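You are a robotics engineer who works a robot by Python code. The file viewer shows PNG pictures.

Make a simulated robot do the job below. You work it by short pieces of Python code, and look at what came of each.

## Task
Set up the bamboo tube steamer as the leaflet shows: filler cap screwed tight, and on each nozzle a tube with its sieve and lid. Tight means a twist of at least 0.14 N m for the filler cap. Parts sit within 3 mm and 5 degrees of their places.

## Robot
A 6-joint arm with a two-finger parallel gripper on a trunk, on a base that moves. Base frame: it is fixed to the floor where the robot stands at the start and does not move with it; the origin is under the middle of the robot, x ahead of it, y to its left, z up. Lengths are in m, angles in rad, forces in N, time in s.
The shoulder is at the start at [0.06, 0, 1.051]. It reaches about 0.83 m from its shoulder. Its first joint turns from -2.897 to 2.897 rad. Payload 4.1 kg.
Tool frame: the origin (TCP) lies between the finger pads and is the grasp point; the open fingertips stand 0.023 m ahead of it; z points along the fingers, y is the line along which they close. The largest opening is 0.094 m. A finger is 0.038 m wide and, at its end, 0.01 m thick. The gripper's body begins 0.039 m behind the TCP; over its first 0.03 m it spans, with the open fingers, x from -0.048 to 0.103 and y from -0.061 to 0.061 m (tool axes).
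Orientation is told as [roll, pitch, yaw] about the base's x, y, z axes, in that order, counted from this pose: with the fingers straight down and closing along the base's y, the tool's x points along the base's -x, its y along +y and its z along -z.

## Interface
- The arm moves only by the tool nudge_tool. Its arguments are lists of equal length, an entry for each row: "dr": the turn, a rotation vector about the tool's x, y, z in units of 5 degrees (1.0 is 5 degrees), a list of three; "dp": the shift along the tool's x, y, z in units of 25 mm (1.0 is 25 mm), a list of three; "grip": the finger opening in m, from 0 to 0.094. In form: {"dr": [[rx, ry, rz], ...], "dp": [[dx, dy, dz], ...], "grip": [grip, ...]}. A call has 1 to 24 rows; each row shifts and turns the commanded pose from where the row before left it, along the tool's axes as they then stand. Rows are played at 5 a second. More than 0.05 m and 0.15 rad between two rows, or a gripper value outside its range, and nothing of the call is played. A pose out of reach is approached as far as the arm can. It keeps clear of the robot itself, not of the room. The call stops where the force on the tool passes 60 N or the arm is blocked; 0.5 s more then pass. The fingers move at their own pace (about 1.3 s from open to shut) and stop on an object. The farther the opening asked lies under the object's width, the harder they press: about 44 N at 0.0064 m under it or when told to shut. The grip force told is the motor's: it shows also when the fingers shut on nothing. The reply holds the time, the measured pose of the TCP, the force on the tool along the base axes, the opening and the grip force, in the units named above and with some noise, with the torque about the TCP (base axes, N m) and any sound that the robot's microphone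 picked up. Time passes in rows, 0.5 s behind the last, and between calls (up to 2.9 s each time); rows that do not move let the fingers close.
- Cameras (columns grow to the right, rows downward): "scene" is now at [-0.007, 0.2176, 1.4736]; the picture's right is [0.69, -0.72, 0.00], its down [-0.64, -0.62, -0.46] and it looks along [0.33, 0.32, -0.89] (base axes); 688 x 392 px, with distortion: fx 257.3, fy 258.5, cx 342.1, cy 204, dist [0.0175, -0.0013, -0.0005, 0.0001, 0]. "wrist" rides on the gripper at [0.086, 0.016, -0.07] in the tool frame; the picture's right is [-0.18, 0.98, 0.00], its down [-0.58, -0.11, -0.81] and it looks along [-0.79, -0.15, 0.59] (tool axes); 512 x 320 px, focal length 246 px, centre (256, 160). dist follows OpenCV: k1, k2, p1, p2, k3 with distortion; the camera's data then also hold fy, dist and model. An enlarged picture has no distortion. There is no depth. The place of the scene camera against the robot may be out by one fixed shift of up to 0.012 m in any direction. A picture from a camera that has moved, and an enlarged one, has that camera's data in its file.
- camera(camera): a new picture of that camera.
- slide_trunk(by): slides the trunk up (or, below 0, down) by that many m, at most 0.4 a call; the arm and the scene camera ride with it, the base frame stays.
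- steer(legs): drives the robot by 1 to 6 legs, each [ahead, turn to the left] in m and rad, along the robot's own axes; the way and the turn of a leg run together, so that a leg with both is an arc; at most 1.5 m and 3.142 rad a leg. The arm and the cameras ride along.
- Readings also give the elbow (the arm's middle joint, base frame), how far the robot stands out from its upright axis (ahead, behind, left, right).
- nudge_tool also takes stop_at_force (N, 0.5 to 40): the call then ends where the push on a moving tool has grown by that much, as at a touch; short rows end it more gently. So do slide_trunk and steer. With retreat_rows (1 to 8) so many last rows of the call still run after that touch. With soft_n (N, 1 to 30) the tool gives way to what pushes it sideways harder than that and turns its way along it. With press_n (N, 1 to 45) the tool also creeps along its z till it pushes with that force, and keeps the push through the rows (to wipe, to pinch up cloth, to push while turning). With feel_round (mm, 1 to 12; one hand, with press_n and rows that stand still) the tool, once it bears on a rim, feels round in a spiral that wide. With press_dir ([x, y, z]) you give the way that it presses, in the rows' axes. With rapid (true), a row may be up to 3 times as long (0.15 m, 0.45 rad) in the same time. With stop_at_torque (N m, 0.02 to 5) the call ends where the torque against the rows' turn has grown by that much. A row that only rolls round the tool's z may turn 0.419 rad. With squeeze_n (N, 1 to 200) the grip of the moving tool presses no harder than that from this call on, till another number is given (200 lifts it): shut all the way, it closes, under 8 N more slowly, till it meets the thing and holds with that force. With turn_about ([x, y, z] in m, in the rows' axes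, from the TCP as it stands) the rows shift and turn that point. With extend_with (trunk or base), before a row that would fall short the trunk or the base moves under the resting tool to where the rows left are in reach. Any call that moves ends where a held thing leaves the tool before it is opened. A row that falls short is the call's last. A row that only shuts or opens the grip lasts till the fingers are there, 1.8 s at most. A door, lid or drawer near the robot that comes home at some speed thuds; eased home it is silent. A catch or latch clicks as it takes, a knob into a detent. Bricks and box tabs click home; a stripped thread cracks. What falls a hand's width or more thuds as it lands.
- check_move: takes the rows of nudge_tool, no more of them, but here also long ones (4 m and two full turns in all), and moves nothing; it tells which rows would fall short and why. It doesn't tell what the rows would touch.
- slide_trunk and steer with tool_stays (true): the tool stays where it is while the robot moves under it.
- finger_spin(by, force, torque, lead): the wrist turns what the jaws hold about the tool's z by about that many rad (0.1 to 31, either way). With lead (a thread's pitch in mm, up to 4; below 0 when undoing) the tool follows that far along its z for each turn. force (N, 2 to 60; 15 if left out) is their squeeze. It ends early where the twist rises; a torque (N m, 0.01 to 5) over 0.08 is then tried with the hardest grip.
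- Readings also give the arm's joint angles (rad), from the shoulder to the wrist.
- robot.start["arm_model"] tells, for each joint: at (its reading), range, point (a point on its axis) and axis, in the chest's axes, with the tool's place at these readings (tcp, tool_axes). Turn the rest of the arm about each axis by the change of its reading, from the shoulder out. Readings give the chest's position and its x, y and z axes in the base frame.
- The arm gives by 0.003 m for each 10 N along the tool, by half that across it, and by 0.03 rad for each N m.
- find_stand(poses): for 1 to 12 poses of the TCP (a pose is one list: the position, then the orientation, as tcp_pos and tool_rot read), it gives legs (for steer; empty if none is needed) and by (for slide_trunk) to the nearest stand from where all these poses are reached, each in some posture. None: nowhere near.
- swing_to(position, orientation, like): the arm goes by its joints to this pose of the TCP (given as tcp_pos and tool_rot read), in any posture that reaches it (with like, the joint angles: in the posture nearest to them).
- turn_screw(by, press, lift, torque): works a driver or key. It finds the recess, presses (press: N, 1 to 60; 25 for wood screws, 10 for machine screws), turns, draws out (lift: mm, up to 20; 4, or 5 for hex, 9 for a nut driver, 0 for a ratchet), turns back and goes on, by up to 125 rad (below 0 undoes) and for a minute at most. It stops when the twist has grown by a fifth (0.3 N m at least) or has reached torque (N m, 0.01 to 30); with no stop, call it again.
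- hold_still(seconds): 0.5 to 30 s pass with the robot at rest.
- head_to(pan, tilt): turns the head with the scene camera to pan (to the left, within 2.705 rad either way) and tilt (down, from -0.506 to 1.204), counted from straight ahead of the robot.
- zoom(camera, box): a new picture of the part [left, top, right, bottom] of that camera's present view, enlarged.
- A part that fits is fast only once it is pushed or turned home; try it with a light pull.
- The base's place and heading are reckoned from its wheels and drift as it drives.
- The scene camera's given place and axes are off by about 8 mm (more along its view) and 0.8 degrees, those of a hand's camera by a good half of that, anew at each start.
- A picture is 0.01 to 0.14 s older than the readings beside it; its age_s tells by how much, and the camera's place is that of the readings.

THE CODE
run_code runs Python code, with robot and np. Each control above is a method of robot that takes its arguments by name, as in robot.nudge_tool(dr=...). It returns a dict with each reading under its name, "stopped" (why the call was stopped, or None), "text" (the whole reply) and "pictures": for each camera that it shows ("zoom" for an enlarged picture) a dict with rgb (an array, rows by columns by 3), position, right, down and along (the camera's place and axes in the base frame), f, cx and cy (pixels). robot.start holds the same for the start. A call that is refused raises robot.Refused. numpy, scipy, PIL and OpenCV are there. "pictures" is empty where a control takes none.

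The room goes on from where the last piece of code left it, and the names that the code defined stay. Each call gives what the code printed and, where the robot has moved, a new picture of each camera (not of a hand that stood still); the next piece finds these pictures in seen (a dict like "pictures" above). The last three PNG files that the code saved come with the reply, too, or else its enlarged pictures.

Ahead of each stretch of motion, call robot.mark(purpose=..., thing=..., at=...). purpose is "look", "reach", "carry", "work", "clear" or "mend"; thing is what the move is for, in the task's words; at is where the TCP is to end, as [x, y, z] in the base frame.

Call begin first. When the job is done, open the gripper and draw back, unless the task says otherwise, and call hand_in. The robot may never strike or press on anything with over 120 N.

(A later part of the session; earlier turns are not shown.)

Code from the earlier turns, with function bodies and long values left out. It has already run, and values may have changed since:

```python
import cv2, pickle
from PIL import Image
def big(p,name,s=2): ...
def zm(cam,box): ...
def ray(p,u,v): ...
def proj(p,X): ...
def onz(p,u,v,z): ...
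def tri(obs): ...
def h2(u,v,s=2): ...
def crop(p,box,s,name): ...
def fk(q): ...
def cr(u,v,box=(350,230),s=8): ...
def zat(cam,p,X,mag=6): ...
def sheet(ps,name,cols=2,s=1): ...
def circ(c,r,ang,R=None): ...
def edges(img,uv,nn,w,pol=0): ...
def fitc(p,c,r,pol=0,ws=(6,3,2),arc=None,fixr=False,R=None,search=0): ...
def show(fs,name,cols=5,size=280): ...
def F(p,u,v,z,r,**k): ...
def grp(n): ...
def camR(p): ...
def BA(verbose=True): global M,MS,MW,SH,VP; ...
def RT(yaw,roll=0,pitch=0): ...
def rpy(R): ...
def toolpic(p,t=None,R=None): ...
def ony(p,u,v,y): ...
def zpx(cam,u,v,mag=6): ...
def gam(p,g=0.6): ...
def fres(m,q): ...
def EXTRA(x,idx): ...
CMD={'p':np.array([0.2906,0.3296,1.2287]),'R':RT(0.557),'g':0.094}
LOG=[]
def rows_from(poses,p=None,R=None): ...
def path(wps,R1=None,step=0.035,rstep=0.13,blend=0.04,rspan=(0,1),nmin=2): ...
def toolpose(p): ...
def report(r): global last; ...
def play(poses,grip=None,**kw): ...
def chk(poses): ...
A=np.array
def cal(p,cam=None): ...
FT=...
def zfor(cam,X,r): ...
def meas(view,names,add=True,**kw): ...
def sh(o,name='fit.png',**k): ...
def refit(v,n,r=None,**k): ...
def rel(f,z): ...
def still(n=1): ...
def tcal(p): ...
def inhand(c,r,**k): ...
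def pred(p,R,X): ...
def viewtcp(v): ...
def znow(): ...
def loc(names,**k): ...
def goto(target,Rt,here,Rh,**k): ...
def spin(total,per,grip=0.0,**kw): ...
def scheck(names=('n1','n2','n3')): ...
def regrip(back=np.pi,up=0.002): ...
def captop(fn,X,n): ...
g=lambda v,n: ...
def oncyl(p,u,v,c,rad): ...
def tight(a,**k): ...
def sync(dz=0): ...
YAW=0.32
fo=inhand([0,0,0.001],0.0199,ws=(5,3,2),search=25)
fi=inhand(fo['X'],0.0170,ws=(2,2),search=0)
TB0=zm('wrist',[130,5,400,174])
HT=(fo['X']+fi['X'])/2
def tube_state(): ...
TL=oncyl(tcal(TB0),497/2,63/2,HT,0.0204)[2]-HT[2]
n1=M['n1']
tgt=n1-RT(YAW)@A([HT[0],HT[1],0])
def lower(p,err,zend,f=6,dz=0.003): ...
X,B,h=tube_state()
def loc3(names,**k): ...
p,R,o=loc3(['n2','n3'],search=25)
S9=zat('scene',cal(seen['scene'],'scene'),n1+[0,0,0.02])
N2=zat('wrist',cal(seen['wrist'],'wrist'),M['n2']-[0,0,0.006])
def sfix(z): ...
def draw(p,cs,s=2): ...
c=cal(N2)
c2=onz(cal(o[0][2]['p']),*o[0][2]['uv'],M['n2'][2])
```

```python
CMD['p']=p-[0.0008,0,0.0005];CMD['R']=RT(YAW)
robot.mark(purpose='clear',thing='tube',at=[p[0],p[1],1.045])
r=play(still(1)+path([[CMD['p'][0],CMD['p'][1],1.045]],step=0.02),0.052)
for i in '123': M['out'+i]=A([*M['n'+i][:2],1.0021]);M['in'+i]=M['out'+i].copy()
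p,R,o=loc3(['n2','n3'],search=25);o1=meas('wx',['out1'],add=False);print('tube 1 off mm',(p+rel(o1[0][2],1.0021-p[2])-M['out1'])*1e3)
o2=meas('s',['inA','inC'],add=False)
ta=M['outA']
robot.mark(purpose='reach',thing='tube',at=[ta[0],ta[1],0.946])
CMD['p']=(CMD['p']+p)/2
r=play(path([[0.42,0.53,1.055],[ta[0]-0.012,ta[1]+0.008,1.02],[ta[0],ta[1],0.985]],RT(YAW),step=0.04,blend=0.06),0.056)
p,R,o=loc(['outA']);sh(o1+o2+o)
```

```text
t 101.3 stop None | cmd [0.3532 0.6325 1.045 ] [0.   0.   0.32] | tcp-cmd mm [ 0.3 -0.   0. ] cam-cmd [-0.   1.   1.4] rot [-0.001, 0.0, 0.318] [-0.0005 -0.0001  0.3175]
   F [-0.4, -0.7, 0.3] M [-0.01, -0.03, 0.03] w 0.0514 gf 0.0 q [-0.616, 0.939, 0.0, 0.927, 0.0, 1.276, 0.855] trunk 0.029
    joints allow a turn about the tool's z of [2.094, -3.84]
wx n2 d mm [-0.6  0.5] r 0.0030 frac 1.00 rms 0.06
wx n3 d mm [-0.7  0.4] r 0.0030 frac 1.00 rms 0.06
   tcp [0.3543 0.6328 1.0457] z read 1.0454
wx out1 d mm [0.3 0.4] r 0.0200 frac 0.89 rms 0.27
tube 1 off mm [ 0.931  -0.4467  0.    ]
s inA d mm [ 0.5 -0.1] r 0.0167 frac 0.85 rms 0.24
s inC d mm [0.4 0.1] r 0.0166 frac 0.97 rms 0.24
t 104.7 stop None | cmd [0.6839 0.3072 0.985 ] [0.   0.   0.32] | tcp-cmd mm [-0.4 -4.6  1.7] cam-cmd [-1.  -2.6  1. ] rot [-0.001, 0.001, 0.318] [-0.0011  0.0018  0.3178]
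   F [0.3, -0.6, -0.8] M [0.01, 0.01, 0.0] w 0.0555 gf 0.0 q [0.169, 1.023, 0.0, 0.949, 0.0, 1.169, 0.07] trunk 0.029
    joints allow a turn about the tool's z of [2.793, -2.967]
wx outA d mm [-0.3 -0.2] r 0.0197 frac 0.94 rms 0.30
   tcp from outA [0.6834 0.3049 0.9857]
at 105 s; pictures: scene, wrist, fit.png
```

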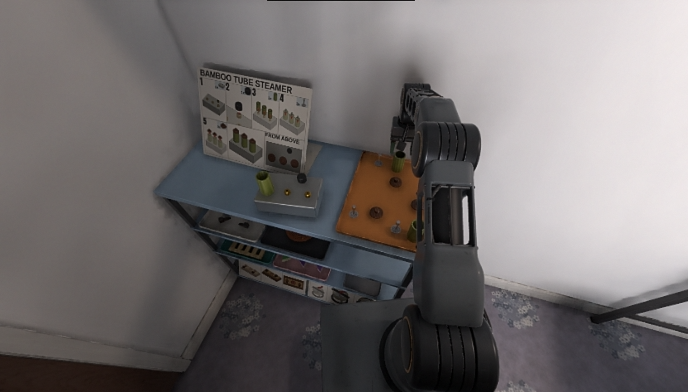

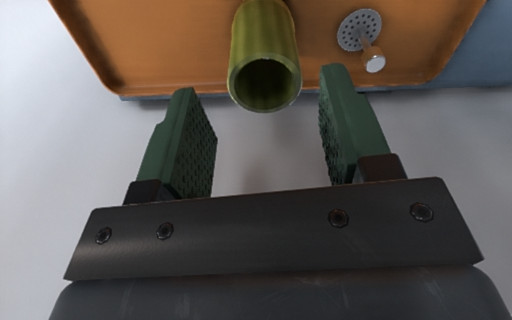

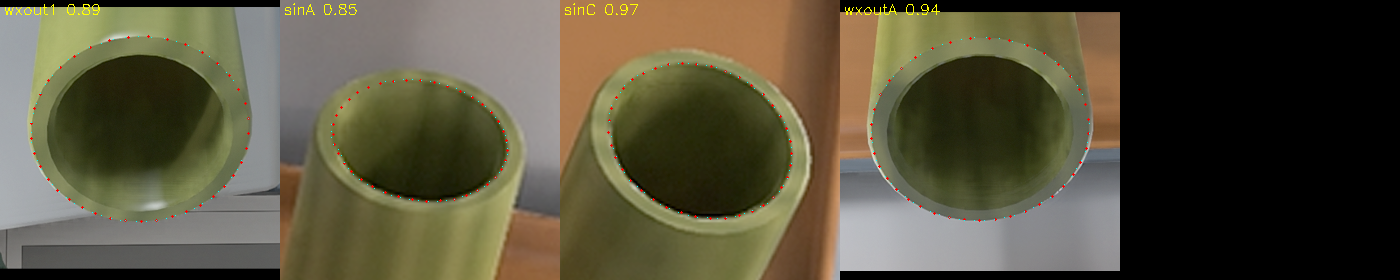

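```python
M['out1']+=[0.0009,-0.0004,0];M['in1']=M['out1'].copy()
SV1=zm('wrist',[310,0,440,81]);SV1['cam']='wrist';SV1p=p.copy();od=meas('wx',['discA'],add=False)
YAW=0.318;CMD['R']=RT(YAW)
r=goto([ta[0],ta[1],0.9455],CMD['R'],0.7*p+0.3*CMD['p'],CMD['R'],grip=0.056,step=0.015)
f0=inhand([0,0,0.0015],0.0199,ws=(5,3,2),search=25)
if f0['frac']>0.6 and np.abs(f0['X'][:2]).max()<0.0025:
    r=play(still(1),0.0,squeeze_n=25)
    X,B,h=tube_state();sh(h)
big(SV1,'sv.png')
```

```text
wx discA d mm [ 0.1 -0.6] r 0.0149 frac 0.94 rms 0.23
t 105.9 stop None | cmd [0.6839 0.3072 0.9455] [0.    0.    0.318] | tcp-cmd mm [-1.6  0.8  0. ] cam-cmd [-0.9  1.5  0.9] rot [-0.001, 0.0, 0.318] [-0.0004  0.0005  0.3181]
   F [-0.8, 0.3, -0.8] M [-0.04, 0.0, 0.0] w 0.0555 gf 0.0 q [0.162, 1.089, 0.0, 0.953, 0.0, 1.101, 0.077] trunk 0.029
    joints allow a turn about the tool's z of [2.793, -2.967]
in hand [-1.76 -2.04  2.04] frac 0.93 rms 0.27
t 107.4 stop None | cmd [0.6839 0.3072 0.9455] [0.    0.    0.318] | tcp-cmd mm [-2.9 -0.7  0.1] cam-cmd [-3.2  2.  -0.3] rot [-0.003, 0.001, 0.318] [-0.0008  0.0027  0.3172]
   F [1.1, 0.2, 1.3] M [0.03, 0.0, -0.01] w 0.0395 gf 25.8 q [0.162, 1.086, 0.0, 0.958, -0.002, 1.098, 0.075] trunk 0.029
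    mean force [0.09, -0.16, 0.08]
    joints allow a turn about the tool's z of [2.793, -2.967]
in hand [-1.88  0.08  1.78] frac 0.82 rms 0.28
in hand [-1.49  0.13  1.43] frac 0.92 rms 0.30
bottom [-1.56  0.09 71.48] 0.8
at 107 s; pictures: scene, wrist, fit.png, sv.png
```

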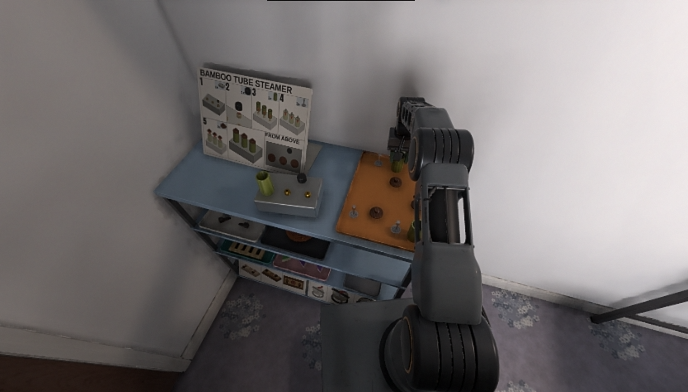

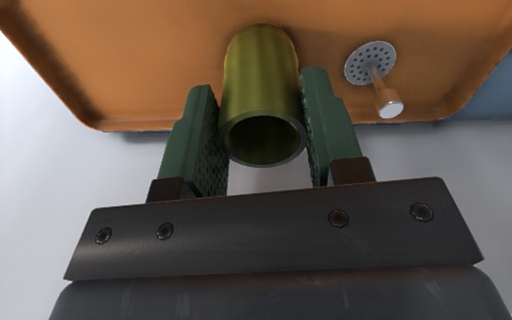

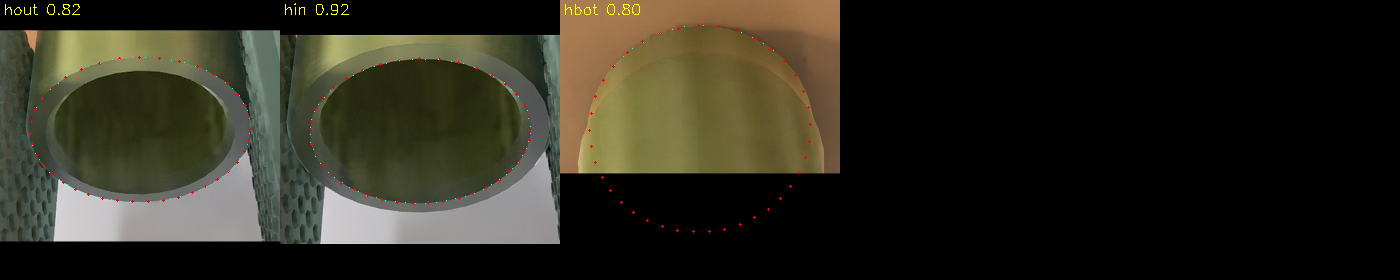

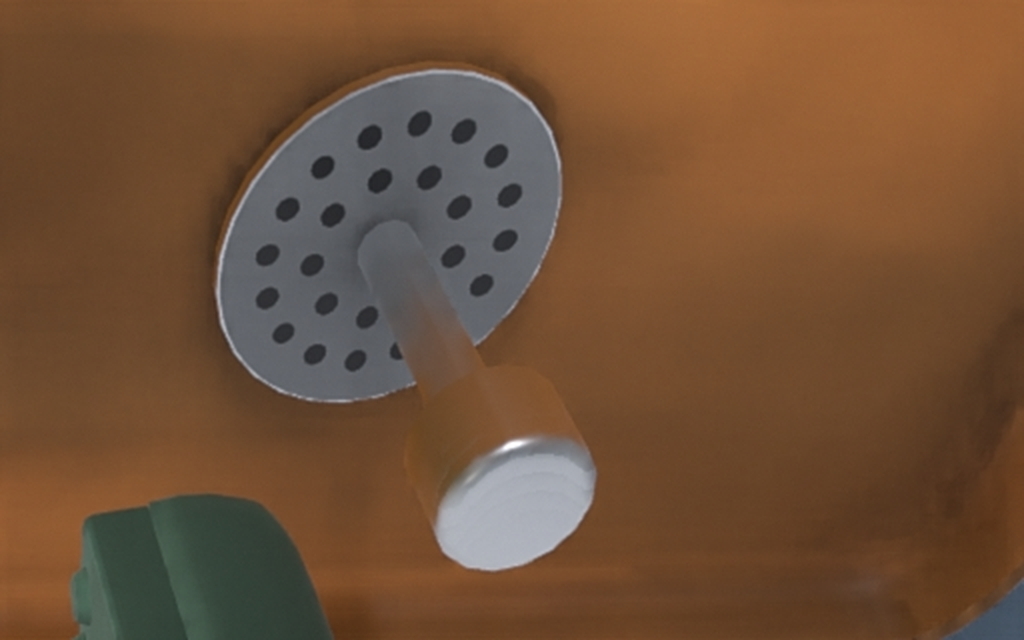

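```python
SV2=zm('wrist',[310,35,450,125]);SV2['cam']='wrist';od2=meas('wx',['discA'],add=False)
CMD['p']=CMD['p']+[-0.001,0.001,0]
n=M['n2'];tgt=n-RT(YAW)@A([B[0],B[1],0])
robot.mark(purpose='carry',thing='tube',at=[tgt[0],tgt[1],1.003])
r=play(path([[CMD['p'][0]-0.005,CMD['p'][1],1.05],[tgt[0],tgt[1],1.06],[tgt[0],tgt[1],1.022]],RT(YAW),step=0.035,blend=0.05)+still(1))
p,R,o=loc3(['n3','out1'],search=25);X,B,h=tube_state();print('bottom err mm',(p+R@B-n)*1e3)
sh(o+h,cols=5)
def scene_over(cs,at,name='s9.png',s=1.5):
    z=zat('scene',cal(robot.camera(camera='scene')['pictures']['scene'],'scene'),at);Image.fromarray(draw(sfix(z),cs,s)).save(name)
scene_over([([n[0],n[1],(p+R@B)[2]],0.0204)],n+[0,0,0.02])
```

```text
wx discA d mm [-0.8  0.8] r 0.0149 frac 0.95 rms 0.24
Traceback (most recent call last):
  File "code56", line 6, in <module>
    r=play(path([[CMD['p'][0]-0.005,CMD['p'][1],1.05],[tgt[0],tgt[1],1.06],[tgt[0],tgt[1],1.022]],RT(YAW),step=0.035,blend=0.05)+still(1))
  File "code19", line 40, in play
    r=robot.nudge_tool(dr=dr,dp=dp,grip=[float(x) for x in gs[i:i+24]],**kw)
Refused: row 18 steps farther than a row can; nothing moved
at 107 s; pictures: scene, wrist, 377_zoom.png, 379_zoom.png
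```

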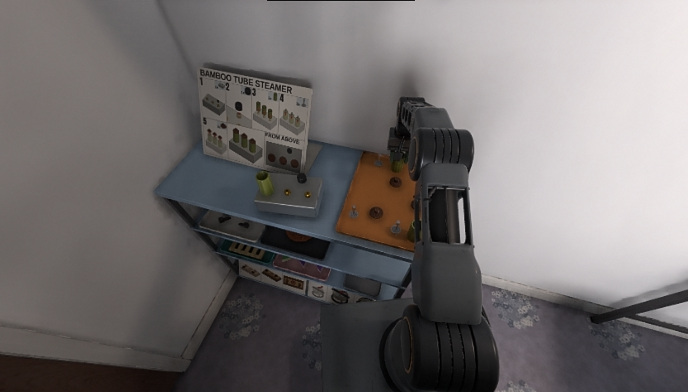

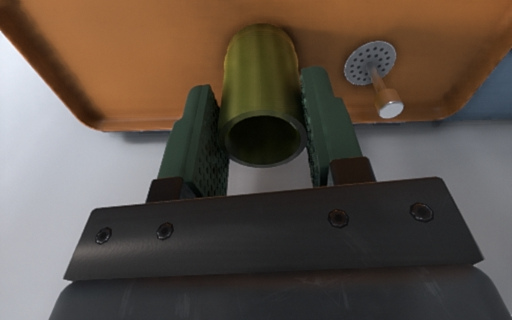

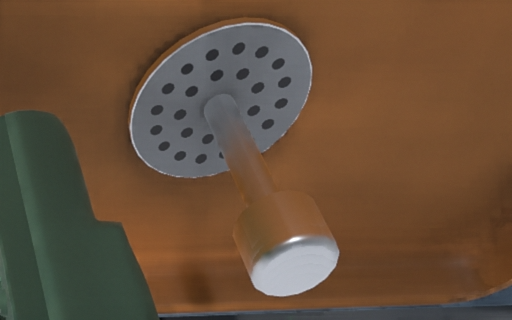

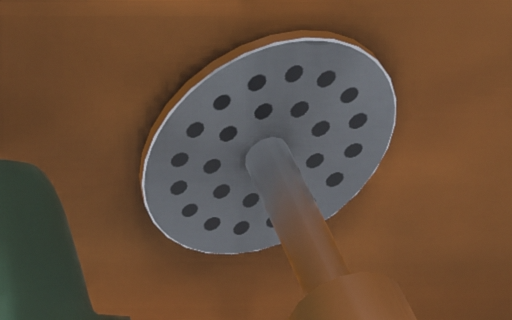

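```python
def hold(ps,n=1): return ps+[ps[-1]]*n
def scene_over(cs,at,name='s9.png',s=1.5):
    z=zat('scene',cal(robot.camera(camera='scene')['pictures']['scene'],'scene'),at);Image.fromarray(draw(sfix(z),cs,s)).save(name)
r=play(hold(path([[CMD['p'][0]-0.005,CMD['p'][1],1.05],[tgt[0],tgt[1],1.06],[tgt[0],tgt[1],1.022]],RT(YAW),step=0.035,blend=0.05)))
p,R,o=loc3(['n3','out1'],search=25);X,B,h=tube_state();print('bottom err mm',(p+R@B-n)*1e3)
sh(o+h,cols=5)
scene_over([([n[0],n[1],(p+R@B)[2]],0.0204)],n+[0,0,0.02])
```

```text
t 111.3 stop None | cmd [0.3727 0.5698 1.022 ] [0.    0.    0.318] | tcp-cmd mm [ 0.8  0.2 -1.9] cam-cmd [ 0.6  1.8 -1.4] rot [-0.001, 0.0, 0.318] [-0.0009 -0.0001  0.3187]
   F [-0.5, 0.3, 0.0] M [0.01, 0.0, -0.02] w 0.0395 gf 25.6 q [-0.541, 0.777, 0.0, 1.295, 0.0, 1.07, 0.78] trunk 0.029
    joints allow a turn about the tool's z of [2.094, -3.665]
wx n3 d mm [-0.5  1.6] r 0.0029 frac 1.00 rms 0.06
wx out1 d mm [-0.6  0.8] r 0.0197 frac 0.93 rms 0.32
   tcp [0.3735 0.5702 1.0212] z read 1.0212
in hand [-1.89  0.1   1.77] frac 0.88 rms 0.28
in hand [-1.5   0.15  1.41] frac 0.88 rms 0.34
bottom [-1.64  0.1  71.49] 0.83
bottom err mm [0.8209 0.3759 5.1699]
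at 111 s; pictures: scene, wrist, fit.png, s9.png
```

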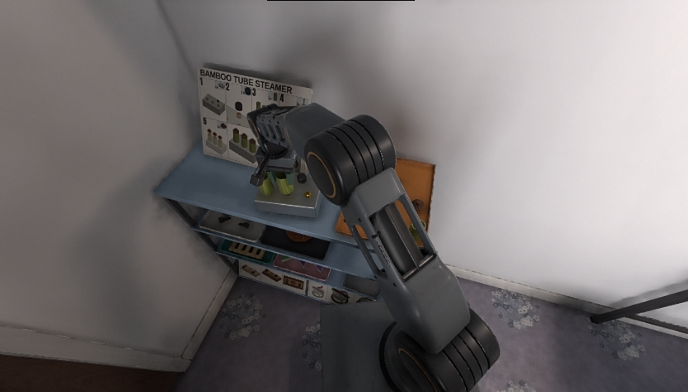

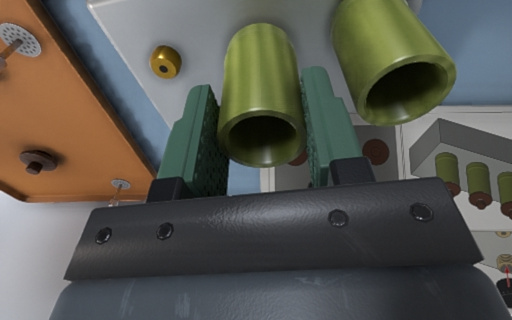

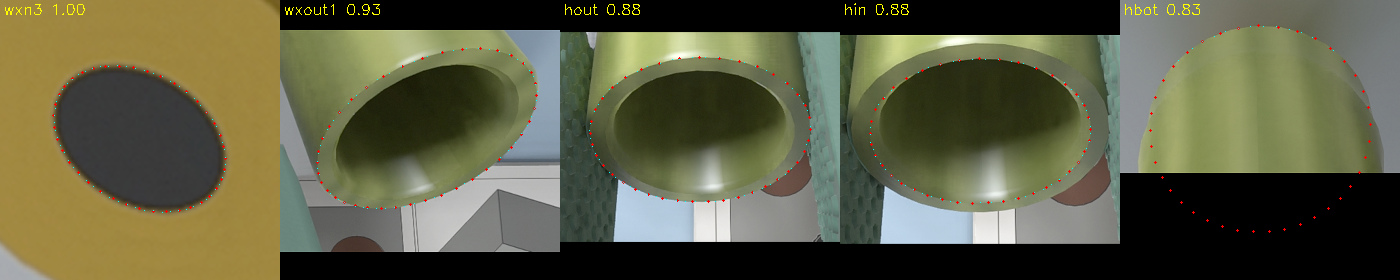

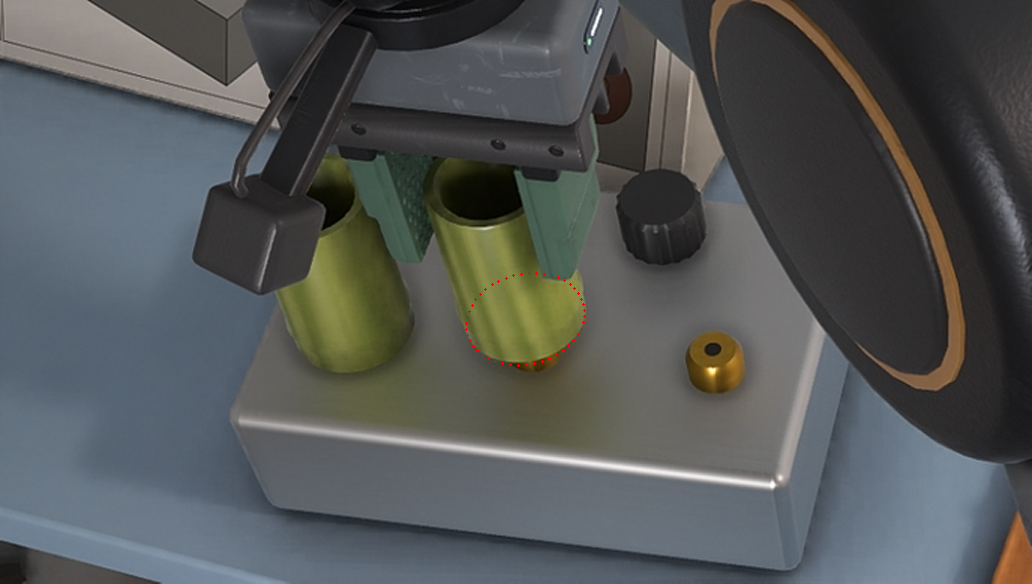

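```python
r=lower(p,(p+R@B-n)*1.0,0.996)
p,R,o=loc3(['n3','out1'],search=25);X,B,h=tube_state();e=(p+R@B-n)*1e3;print('bottom err mm',e)
if e[2]<-11.3 and np.hypot(*e[:2])<2:
    CMD['p']=p-[0.0005,0,0.0005];CMD['R']=RT(YAW)
    robot.mark(purpose='clear',thing='tube',at=[p[0],p[1],1.045])
    r=play(still(1)+path([[CMD['p'][0],CMD['p'][1],1.045]],step=0.02),0.048)
    p,R,o=loc3(['n3','out1'],search=25);o1=meas('wx',['out2'],add=False);off=p+rel(o1[0][2],1.0021-p[2])-M['out2'];print('tube 2 off mm',off*1e3)
    o+=o1+meas('s',['inC'],add=False)
sh(o+h,cols=4)
```

```text
t 113.6 stop stopped in row 8: the force on the tool changed by as much as was asked; the commanded pose now lies on the row's line, as far along as the tool got | cmd [0.372  0.5696 1.0035] [-0.001  0.     0.318] | tcp-cmd mm [0. 0. 0.] cam-cmd [-0.8  1.3  0.6] rot [-0.001, 0.0, 0.318] [-0.0007 -0.0016  0.319 ]
   F [-0.4, -0.1, 1.0] M [0.0, -0.03, 0.01] w 0.0395 gf 26.3 q [-0.541, 0.799, 0.0, 1.312, 0.0, 1.031, 0.78] trunk 0.029
    joints allow a turn about the tool's z of [2.094, -3.665]
    stopped in row 8 the force on the tool changed by as much as was asked; the commanded pose now lies on the row's line, as far along as the tool got
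wx n3 d mm [-1.2  1.2] r 0.0030 frac 1.00 rms 0.05
wx out1 d mm [-1.3  1.7] r 0.0200 frac 0.88 rms 0.36
   tcp [0.3728 0.5695 1.0038] z read 1.0037
in hand [-1.9   0.1   1.77] frac 0.88 rms 0.28
in hand [-1.54  0.15  1.44] frac 0.87 rms 0.35
bottom [-1.63  0.14 71.52] 0.6
bottom err mm [  0.202   -0.2407 -12.2705]
t 115.3 stop None | cmd [0.3723 0.5695 1.045 ] [0.    0.    0.318] | tcp-cmd mm [-0.5  1.4 -0.2] cam-cmd [-0.2  1.4  0.2] rot [-0.001, 0.0, 0.318] [ 0.0004 -0.001   0.3186]
   F [0.6, -0.2, -0.7] M [-0.01, -0.02, 0.0] w 0.0486 gf 0.1 q [-0.543, 0.742, 0.0, 1.279, 0.0, 1.121, 0.782] trunk 0.029
    joints allow a turn about the tool's z of [2.094, -3.665]
wx n3 d mm [-0.5  1.1] r 0.0030 frac 1.00 rms 0.06
wx out1 d mm [-0.4  0.7] r 0.0198 frac 0.93 rms 0.27
   tcp [0.3724 0.5699 1.0455] z read 1.0450
wx out2 d mm [-0.1  0.7] r 0.0199 frac 0.78 rms 0.34
tube 2 off mm [ 0.4201 -0.2785  0.    ]
s inC d mm [ 1.1 -0.8] r 0.0176 frac 0.52 rms 0.39
at 115 s; pictures: scene, wrist, fit.png
```

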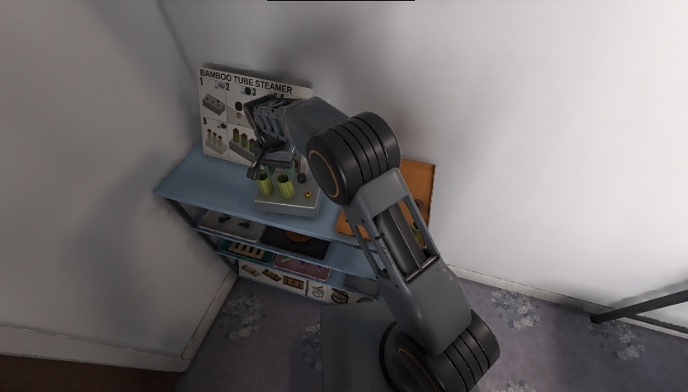

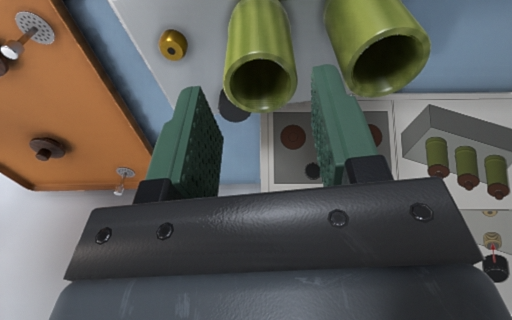

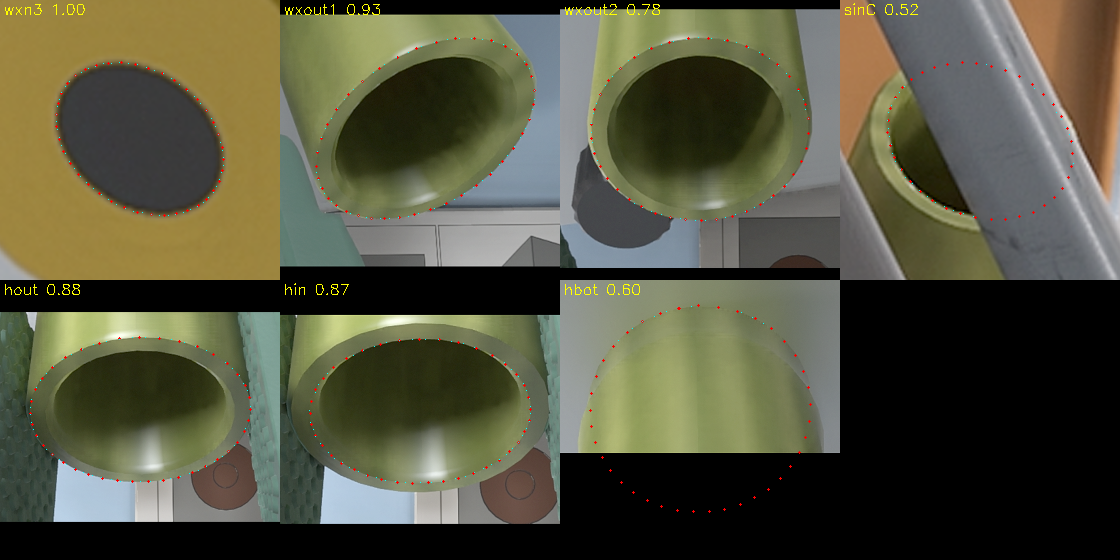

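```python
M['out2']+=off;M['in2']=M['out2'].copy()
tc=M['outC']
robot.mark(purpose='reach',thing='tube',at=[tc[0],tc[1],0.946])
pp=hold(path([[0.385,0.50,1.048],[tc[0]-0.002,tc[1]+0.012,1.02],[tc[0],tc[1],0.985]],RT(YAW),step=0.04,blend=0.06));chk(pp)
r=play(pp,0.055)
p,R,o=loc(['outC']);o+=meas('wx',['discC'],add=False);sh(o)
```

```text
every row is in reach
t 118.3 stop None | cmd [0.4387 0.1646 0.985 ] [0.    0.    0.318] | tcp-cmd mm [-0.5  0.6  1.2] cam-cmd [-0.3  0.   2.5] rot [-0.001, 0.0, 0.318] [0.0006 0.0003 0.3184]
   F [0.8, -0.3, 0.3] M [0.0, 0.02, 0.02] w 0.0542 gf 0.1 q [0.279, 0.257, 0.0, 2.293, 0.0, 0.592, -0.042] trunk 0.029
    joints allow a turn about the tool's z of [2.967, -2.967]
wx outC d mm [-0.4 -0.8] r 0.0199 frac 0.87 rms 0.28
   tcp from outC [0.44   0.1657 0.9859]
wx discC d mm [-0.1 -0.9] r 0.0150 frac 0.95 rms 0.21
at 118 s; pictures: scene, wrist, fit.png
```

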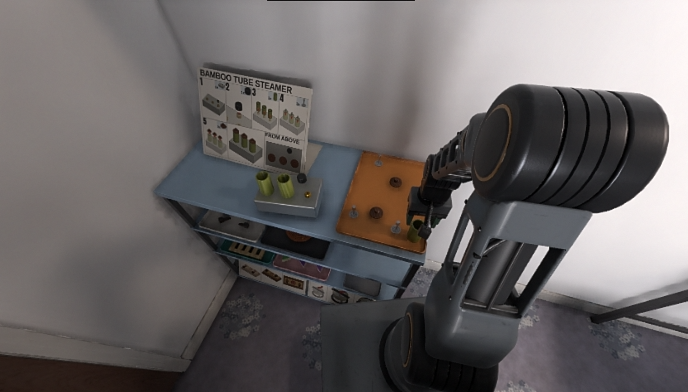

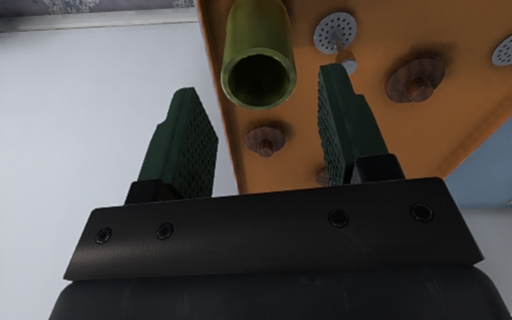

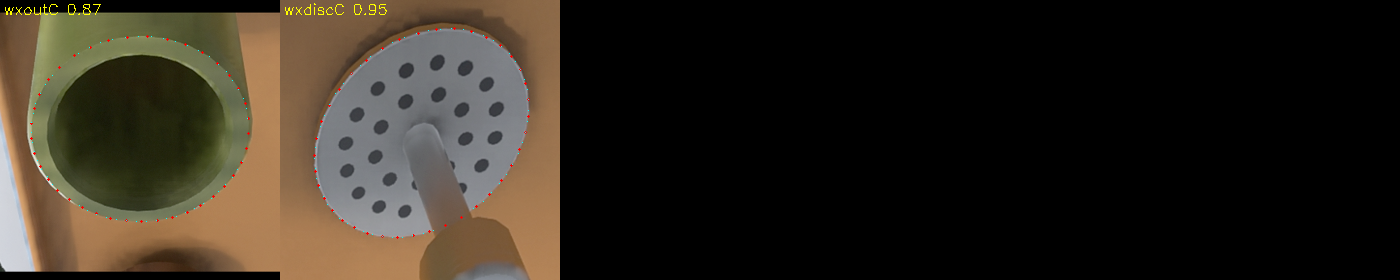

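```python
r=goto([tc[0],tc[1],0.9455],CMD['R'],0.5*p+0.5*CMD['p'],CMD['R'],step=0.015)
f0=inhand([0,0,0.0015],0.0199,ws=(5,3,2),search=25)
if f0['frac']>0.6 and np.abs(f0['X'][:2]).max()<0.0025:
    r=play(still(1),0.0,squeeze_n=25)
    X,B,h=tube_state()
    assert 0.038<r['gripper_width']<0.042 and np.abs(B-X)[:2].max()<0.0015
    n=M['n3'];tgt=n-RT(YAW)@A([B[0],B[1],0])
    robot.mark(purpose='carry',thing='tube',at=[tgt[0],tgt[1],1.003])
    r=play(hold(path([[CMD['p'][0],CMD['p'][1],1.05],[tgt[0],tgt[1],1.06],[tgt[0],tgt[1],1.022]],RT(YAW),step=0.035,blend=0.04)))
    p,R,o=loc3(['out2','out1'],search=25);X,B,h=tube_state();print('bottom err mm',(p+R@B-n)*1e3)
    sh(o+h,cols=5)
    scene_over([([n[0],n[1],(p+R@B)[2]],0.0204)],n+[0,0,0.02])
```

```text
t 119.5 stop None | cmd [0.4387 0.1646 0.9455] [0.    0.    0.318] | tcp-cmd mm [-0.  -2.5  0.5] cam-cmd [-1.  -0.8  0.9] rot [-0.001, 0.0, 0.318] [-0.0012  0.0013  0.3173]
   F [-0.3, -0.4, 0.3] M [0.01, 0.0, 0.01] w 0.0542 gf 0.0 q [0.283, 0.374, 0.0, 2.302, -0.002, 0.466, -0.044] trunk 0.029
    joints allow a turn about the tool's z of [2.967, -2.967]
in hand [-0.59  0.24  2.86] frac 0.92 rms 0.29
t 121.1 stop None | cmd [0.4387 0.1646 0.9455] [0.    0.    0.318] | tcp-cmd mm [-0.1 -2.4  0.5] cam-cmd [-1.1 -0.7  1. ] rot [-0.001, 0.0, 0.318] [-0.0014  0.0006  0.3174]
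   F [0.3, -0.3, -0.7] M [-0.02, 0.01, -0.02] w 0.0411 gf 26.6 q [0.281, 0.372, 0.0, 2.302, -0.002, 0.466, -0.042] trunk 0.029
    mean force [0.04, 0.12, -0.23]
    joints allow a turn about the tool's z of [2.967, -2.967]
in hand [-0.67  0.12  2.93] frac 0.89 rms 0.30
in hand [-0.45  0.15  2.75] frac 0.88 rms 0.32
bottom [-0.31  0.17 72.74] 0.53
t 124.8 stop None | cmd [0.3947 0.5076 1.022 ] [0.    0.    0.318] | tcp-cmd mm [-2.1 -1.8 -0.1] cam-cmd [-3.5  0.2  0.6] rot [-0.001, 0.0, 0.318] [ 0.001  -0.0012  0.3172]
   F [0.7, -0.2, -0.2] M [-0.02, -0.02, 0.01] w 0.0409 gf 26.0 q [-0.45, 0.634, 0.0, 1.541, -0.002, 0.967, 0.689] trunk 0.029
    joints allow a turn about the tool's z of [2.269, -3.665]
wx out2 d mm [-1.9  1.3] r 0.0199 frac 0.91 rms 0.32
wx out1 d mm [ 1.2 -1.7] r 0.0198 frac 0.06 rms 0.26
   tcp [0.3934 0.5069 1.0221] z read 1.0221
in hand [-0.85  0.11  3.08] frac 0.87 rms 0.30
in hand [-0.54  0.18  2.77] frac 0.72 rms 0.33
bottom [-0.5   0.22 72.89] 0.87
bottom err mm [-1.1309 -0.4873  4.6573]
at 125 s; pictures: scene, wrist, fit.png, s9.png
```

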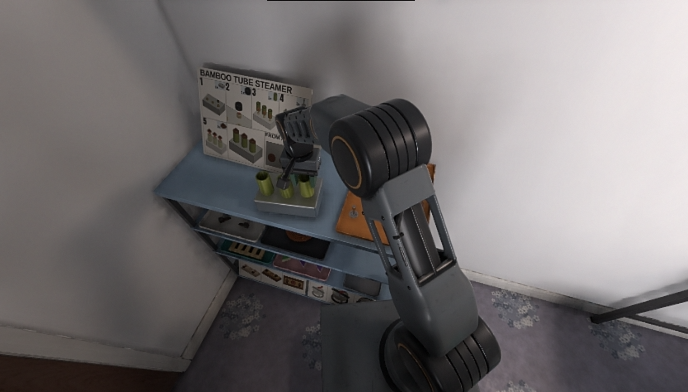

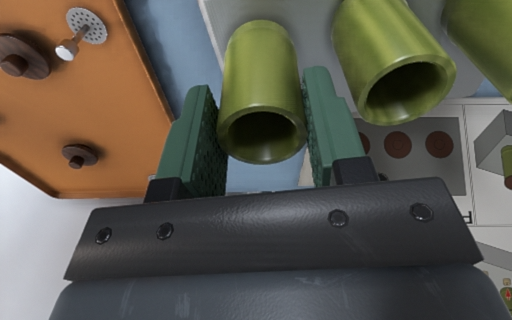

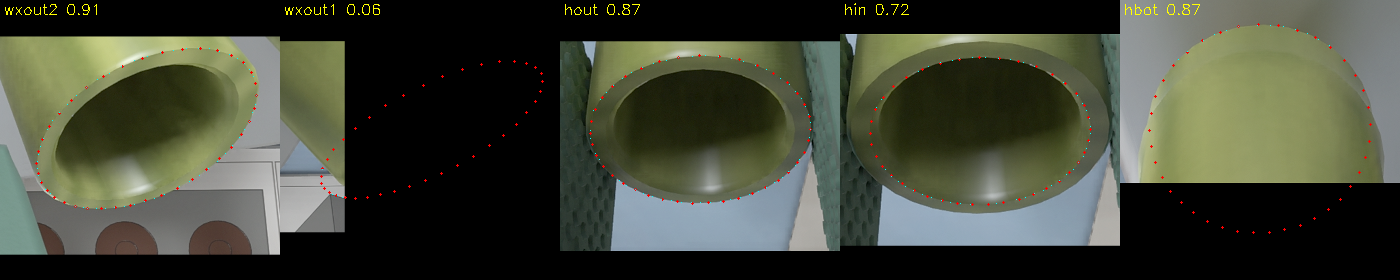

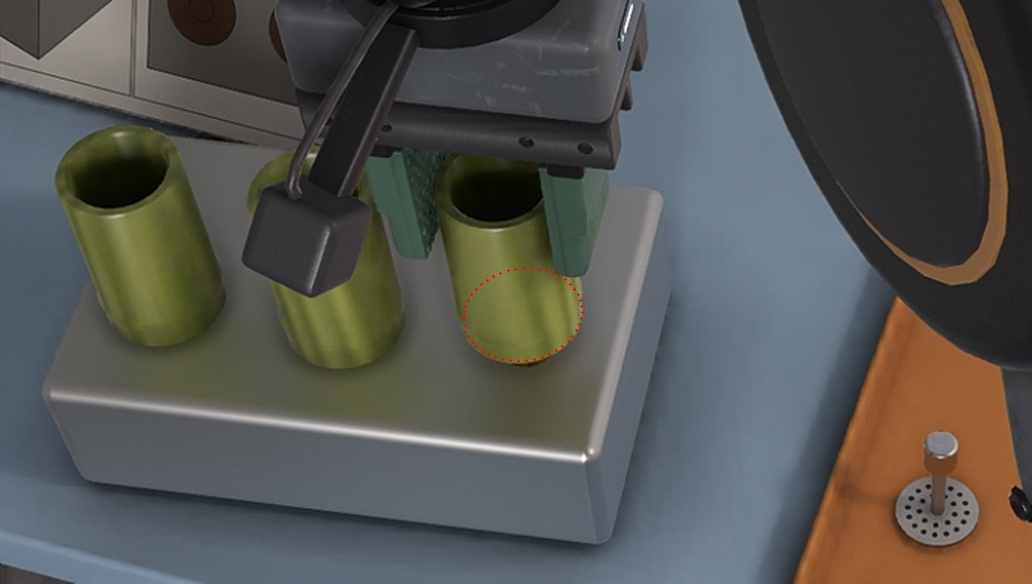

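```python
r=lower(p,(p+R@B-n)*0.9,0.997)
p,R,o=loc3(['out2','discB'],search=25);X,B,h=tube_state();e=(p+R@B-n)*1e3;print('bottom err mm',e)
if e[2]<-11.0 and np.hypot(*e[:2])<2:
    CMD['p']=p-[0.0,0,0.0005];CMD['R']=RT(YAW)
    robot.mark(purpose='clear',thing='tube',at=[p[0],p[1],1.045])
    r=play(still(1)+path([[CMD['p'][0],CMD['p'][1],1.045]],step=0.02),0.049)
    p,R,o=loc3(['discB','out2'],search=25);o1=meas('wx',['out3'],add=False);off=p+rel(o1[0][2],1.0021-p[2])-M['out3'];print('tube 3 off mm',off*1e3)
    o+=o1
sh(o+h,cols=3)
# sieve dimensions from the earlier close view
c=cal(SV2);fd=od2[0][2];D=onz(cal(fd['p']),*fd['uv'],0.8768)
o_,d_=ray(c,295,268);s_=(D[:2]-o_[:2])@d_[:2]/(d_[:2]@d_[:2]);print('knob top',o_+s_*d_,D)
kz=(o_+s_*d_)[2]
Image.fromarray(draw(c,[(D,0.015),(D-[0,0,0.002],0.015),([D[0],D[1],kz],0.006),([D[0],D[1],kz-0.012],0.0062),(D,0.0025)])).save('sv.png')
```

```text
t 127.0 stop stopped in row 8: the force on the tool changed by as much as was asked; the commanded pose now lies on the row's line, as far along as the tool got | cmd [0.394  0.5059 1.0038] [-0.001  0.     0.318] | tcp-cmd mm [0. 0. 0.] cam-cmd [0.2 2.2 0.3] rot [-0.001, 0.0, 0.318] [-0.0002  0.0003  0.3173]
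   F [0.9, -0.2, 0.9] M [-0.01, -0.01, -0.02] w 0.0409 gf 26.2 q [-0.449, 0.665, 0.0, 1.545, -0.002, 0.93, 0.688] trunk 0.029
    joints allow a turn about the tool's z of [2.269, -3.665]
    stopped in row 8 the force on the tool changed by as much as was asked; the commanded pose now lies on the row's line, as far along as the tool got
wx out2 d mm [-1.  -0.1] r 0.0196 frac 0.94 rms 0.31
wx discB d mm [-1.   1.4] r 0.0149 frac 0.95 rms 0.27
   tcp [0.3946 0.5073 1.0049] z read 1.0039
in hand [-0.86  0.1   3.08] frac 0.90 rms 0.33
in hand [-0.6   0.17  2.8 ] frac 0.72 rms 0.30
bottom [-0.5   0.12 72.9 ] 0.67
bottom err mm [  0.0839  -0.3166 -12.5974]
t 128.6 stop None | cmd [0.3946 0.5073 1.045 ] [0.    0.    0.318] | tcp-cmd mm [-1.  -1.  -0.6] cam-cmd [-2.5 -0.7  1.5] rot [0.001, -0.002, 0.315] [-0.0008  0.0004  0.3201]
   F [0.2, 0.0, 0.4] M [0.01, -0.01, 0.04] w 0.049 gf 0.1 q [-0.449, 0.6, 0.0, 1.522, -0.002, 1.019, 0.688] trunk 0.029
    joints allow a turn about the tool's z of [2.269, -3.665]
wx discB d mm [-1.5 -0. ] r 0.0151 frac 0.70 rms 0.22
wx out2 d mm [-1.7  0.9] r 0.0200 frac 0.90 rms 0.29
   tcp [0.3941 0.5062 1.0457] z read 1.0452
wx out3 d mm [-1.4  0.2] r 0.0200 frac 0.93 rms 0.22
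tube 3 off mm [ 0.0759 -0.2966  0.    ]
knob top [0.6766 0.3773 0.9183] [0.6765 0.3775 0.8768]
at 129 s; pictures: scene, wrist, fit.png, sv.png
```

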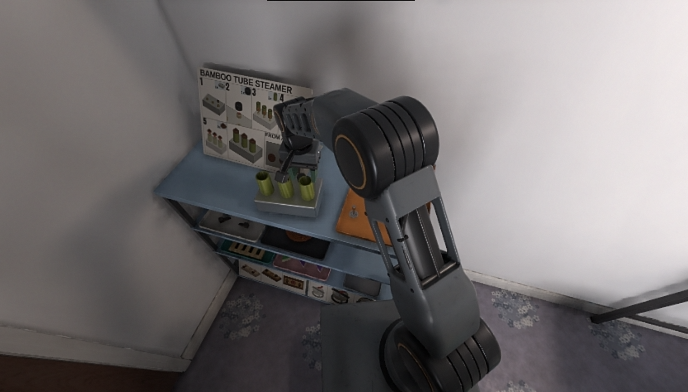

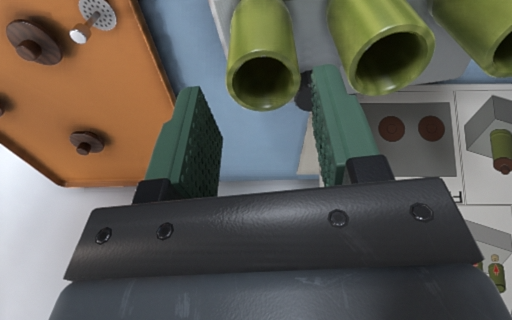

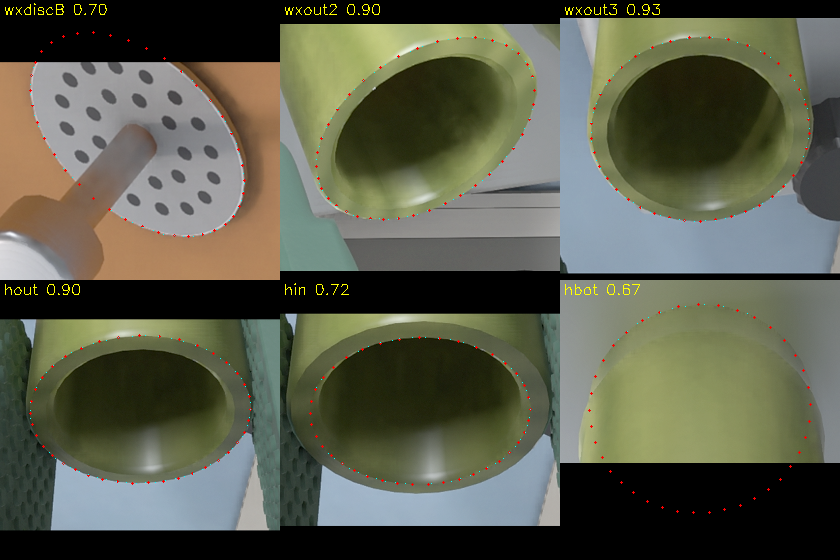

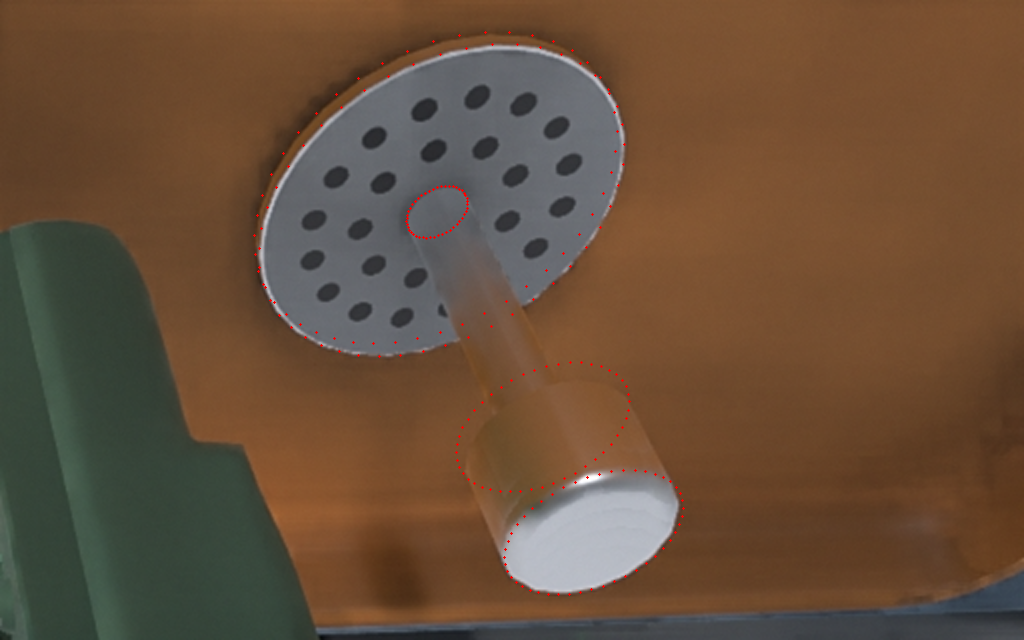

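```python
M['out3']+=off;M['in3']=M['out3'].copy()
FT['disc']=(0.015,dict(ws=(5,3,2),search=25))
s=M['discB']
robot.mark(purpose='reach',thing='sieve',at=[s[0],s[1],0.932])
r=play(hold(path([[0.412,0.44,1.045],[s[0],s[1]+0.004,1.0],[s[0],s[1],0.955]],RT(YAW),step=0.035,blend=0.05)),0.028)
p,R,o=loc(['discB']);sh(o,cols=1)
```

```text
t 130.7 stop None | cmd [0.43   0.3638 0.955 ] [0.    0.    0.318] | tcp-cmd mm [-0.2 -0.4  1.4] cam-cmd [ 0.3 -0.4  0.8] rot [0.001, -0.004, 0.315] [-0.0007 -0.0017  0.3172]
   F [-0.1, -0.1, -1.0] M [0.0, 0.02, -0.03] w 0.0281 gf 0.0 q [-0.192, 0.543, 0.0, 1.951, -0.002, 0.646, 0.433] trunk 0.029
    joints allow a turn about the tool's z of [2.443, -3.316]
wx discB d mm [-0.4 -0.4] r 0.0149 frac 0.95 rms 0.24
   tcp from discB [0.4308 0.3637 0.9555]
at 131 s; pictures: scene, wrist, fit.png
```

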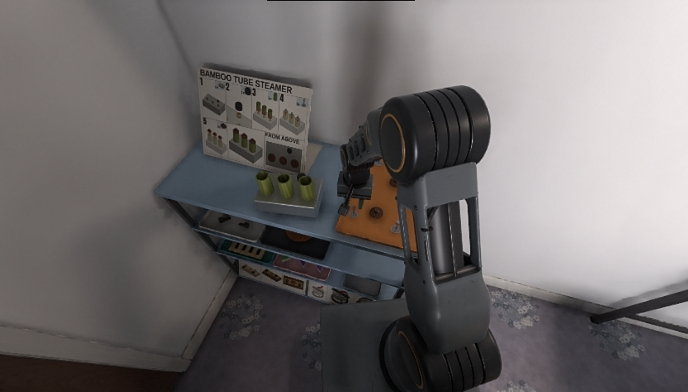

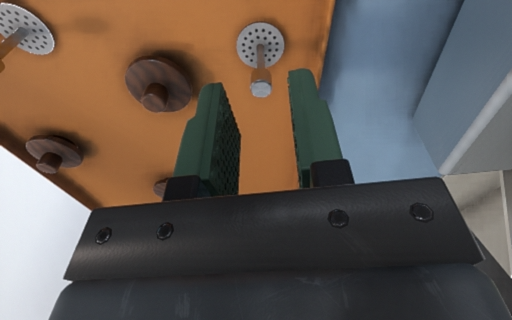

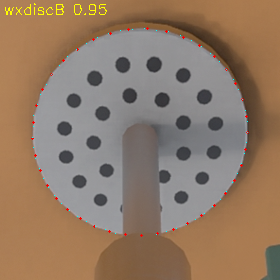

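```python
LB1=zm('wrist',[105,40,225,120]);LB1['cam']='wrist';LB1p=p.copy()
r=goto([s[0],s[1],0.9315],CMD['R'],0.5*p+0.5*CMD['p'],CMD['R'],step=0.012,grip=0.024)
f0=inhand([0,0,0.0555],0.01495,ws=(5,3,2),search=25)
if f0['frac']>0.6 and np.abs(f0['X'][:2]).max()<0.002:
    r=play(still(1),0.0,squeeze_n=15)
    f1=inhand(f0['X'],0.01495,ws=(5,3,2),search=25)
    sh([('h','0',f0),('h','1',f1)],size=350,cols=2)
big(zm('wrist',[190,35,334,125]),'sv.png')
```

```text
t 131.7 stop None | cmd [0.43   0.3638 0.9315] [0.    0.    0.318] | tcp-cmd mm [ 0.2 -1.2  0.8] cam-cmd [-0.  -1.3  0.4] rot [0.001, -0.004, 0.315] [-0.0003 -0.0035  0.3172]
   F [0.5, -0.3, 0.2] M [-0.01, 0.05, -0.02] w 0.0241 gf 0.0 q [-0.192, 0.599, 0.0, 1.951, -0.003, 0.588, 0.433] trunk 0.029
    joints allow a turn about the tool's z of [2.443, -3.316]
in hand [-0.04  0.68 55.32] frac 0.88 rms 0.28
t 133.5 stop None | cmd [0.43   0.3638 0.9315] [0.    0.    0.318] | tcp-cmd mm [ 0.1 -0.9  0.5] cam-cmd [-0.1 -0.9  0.1] rot [-0.001, -0.004, 0.315] [-0.001  -0.0038  0.3172]
   F [0.2, -0.7, -0.1] M [-0.02, 0.01, 0.0] w 0.0108 gf 20.9 q [-0.194, 0.599, 0.0, 1.951, -0.003, 0.588, 0.435] trunk 0.029
    mean force [0.15, -0.04, 0.37]
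    joints allow a turn about the tool's z of [2.443, -3.316]
in hand [ 0.04  0.25 55.07] frac 0.71 rms 0.32
at 134 s; pictures: scene, wrist, fit.png, sv.png
```

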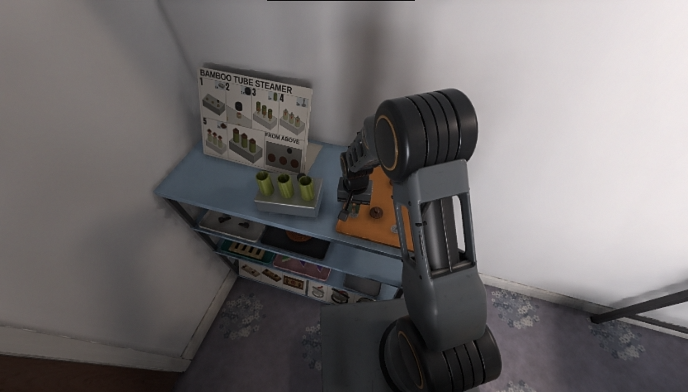

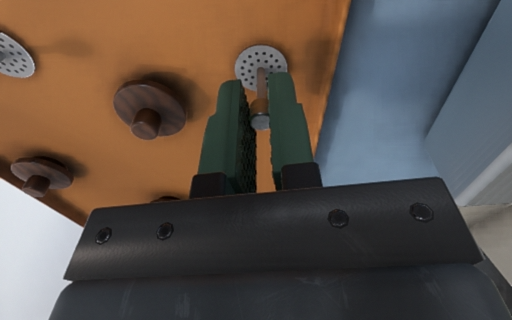

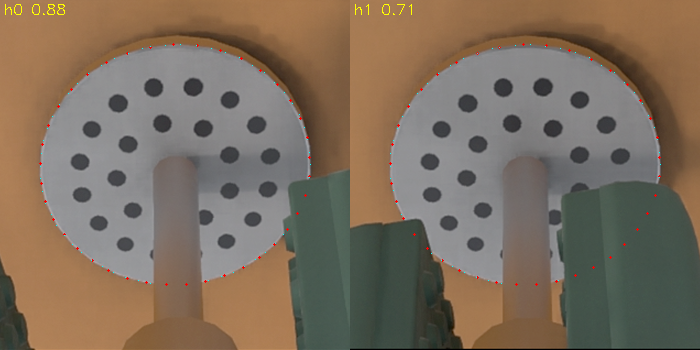

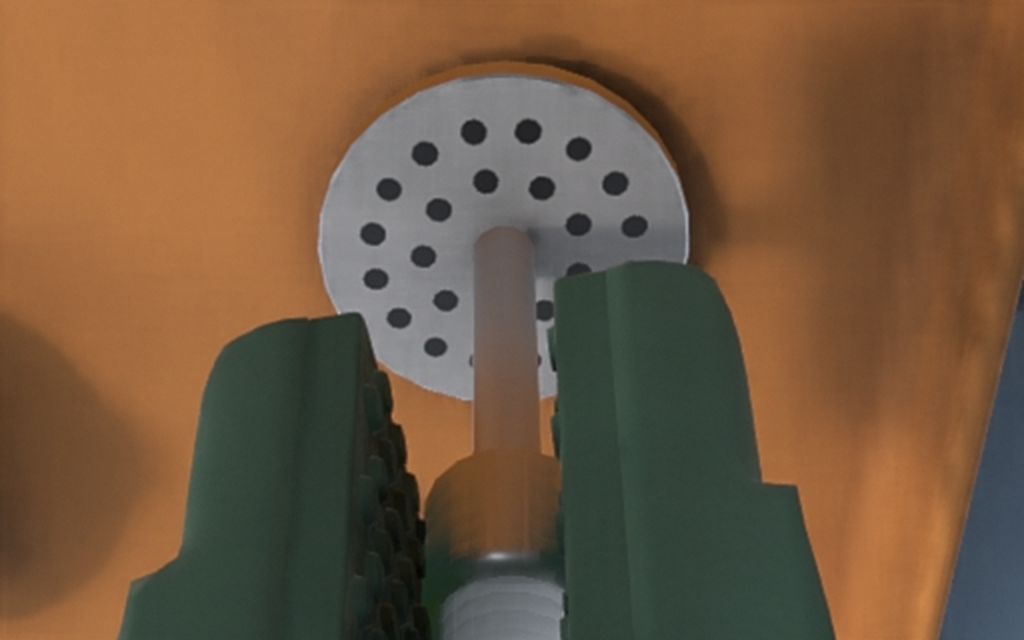

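```python
def sieve_check(i,extra=()):
    p,R,o=loc3(['out'+i,*extra],search=25)
    f=inhand(HS,0.01495,ws=(3,2,1.5),search=10,arc=(75,270))
    e=p+R@f['X']-M['out'+i];print('disc err mm',e*1e3,'tube r',o[0][2]['r'])
    sh(o+[('h','disc',f)],size=400,cols=3);return p,R,e
HS=f1['X'];t=M['out1'];tgt=t-RT(YAW)@A([HS[0],HS[1],0])
robot.mark(purpose='carry',thing='sieve',at=[tgt[0],tgt[1],1.027])
pp=hold(path([[CMD['p'][0],CMD['p'][1],1.09],[tgt[0],tgt[1],1.09],[tgt[0],tgt[1],1.0655]],RT(YAW),step=0.035,blend=0.06));chk(pp)
r=play(pp)
p,R,e=sieve_check('1',['out2'])
```

```text
every row is in reach
t 137.0 stop None | cmd [0.3543 0.6324 1.0655] [0.    0.    0.318] | tcp-cmd mm [-0.7  0.5 -1.3] cam-cmd [-0.7  0.8 -0.9] rot [-0.006, -0.001, 0.316] [-0.0047 -0.003   0.3165]
   F [-0.3, -0.2, 0.6] M [-0.02, 0.01, -0.04] w 0.0108 gf 21.6 q [-0.618, 0.927, 0.0, 0.894, -0.005, 1.323, 0.859] trunk 0.029
    joints allow a turn about the tool's z of [2.094, -3.84]
wx out1 d mm [-0.4  0.6] r 0.0200 frac 0.62 rms 0.32
wx out2 d mm [-0.5  0.4] r 0.0200 frac 0.90 rms 0.29
   tcp [0.3542 0.6327 1.0645] z read 1.0650
in hand [ 0.24  0.25 56.38] frac 0.89 rms 0.33
disc err mm [-0.0883  0.0871  6.0234] tube r 0.020005556469553664
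at 137 s; pictures: scene, wrist, fit.png
```

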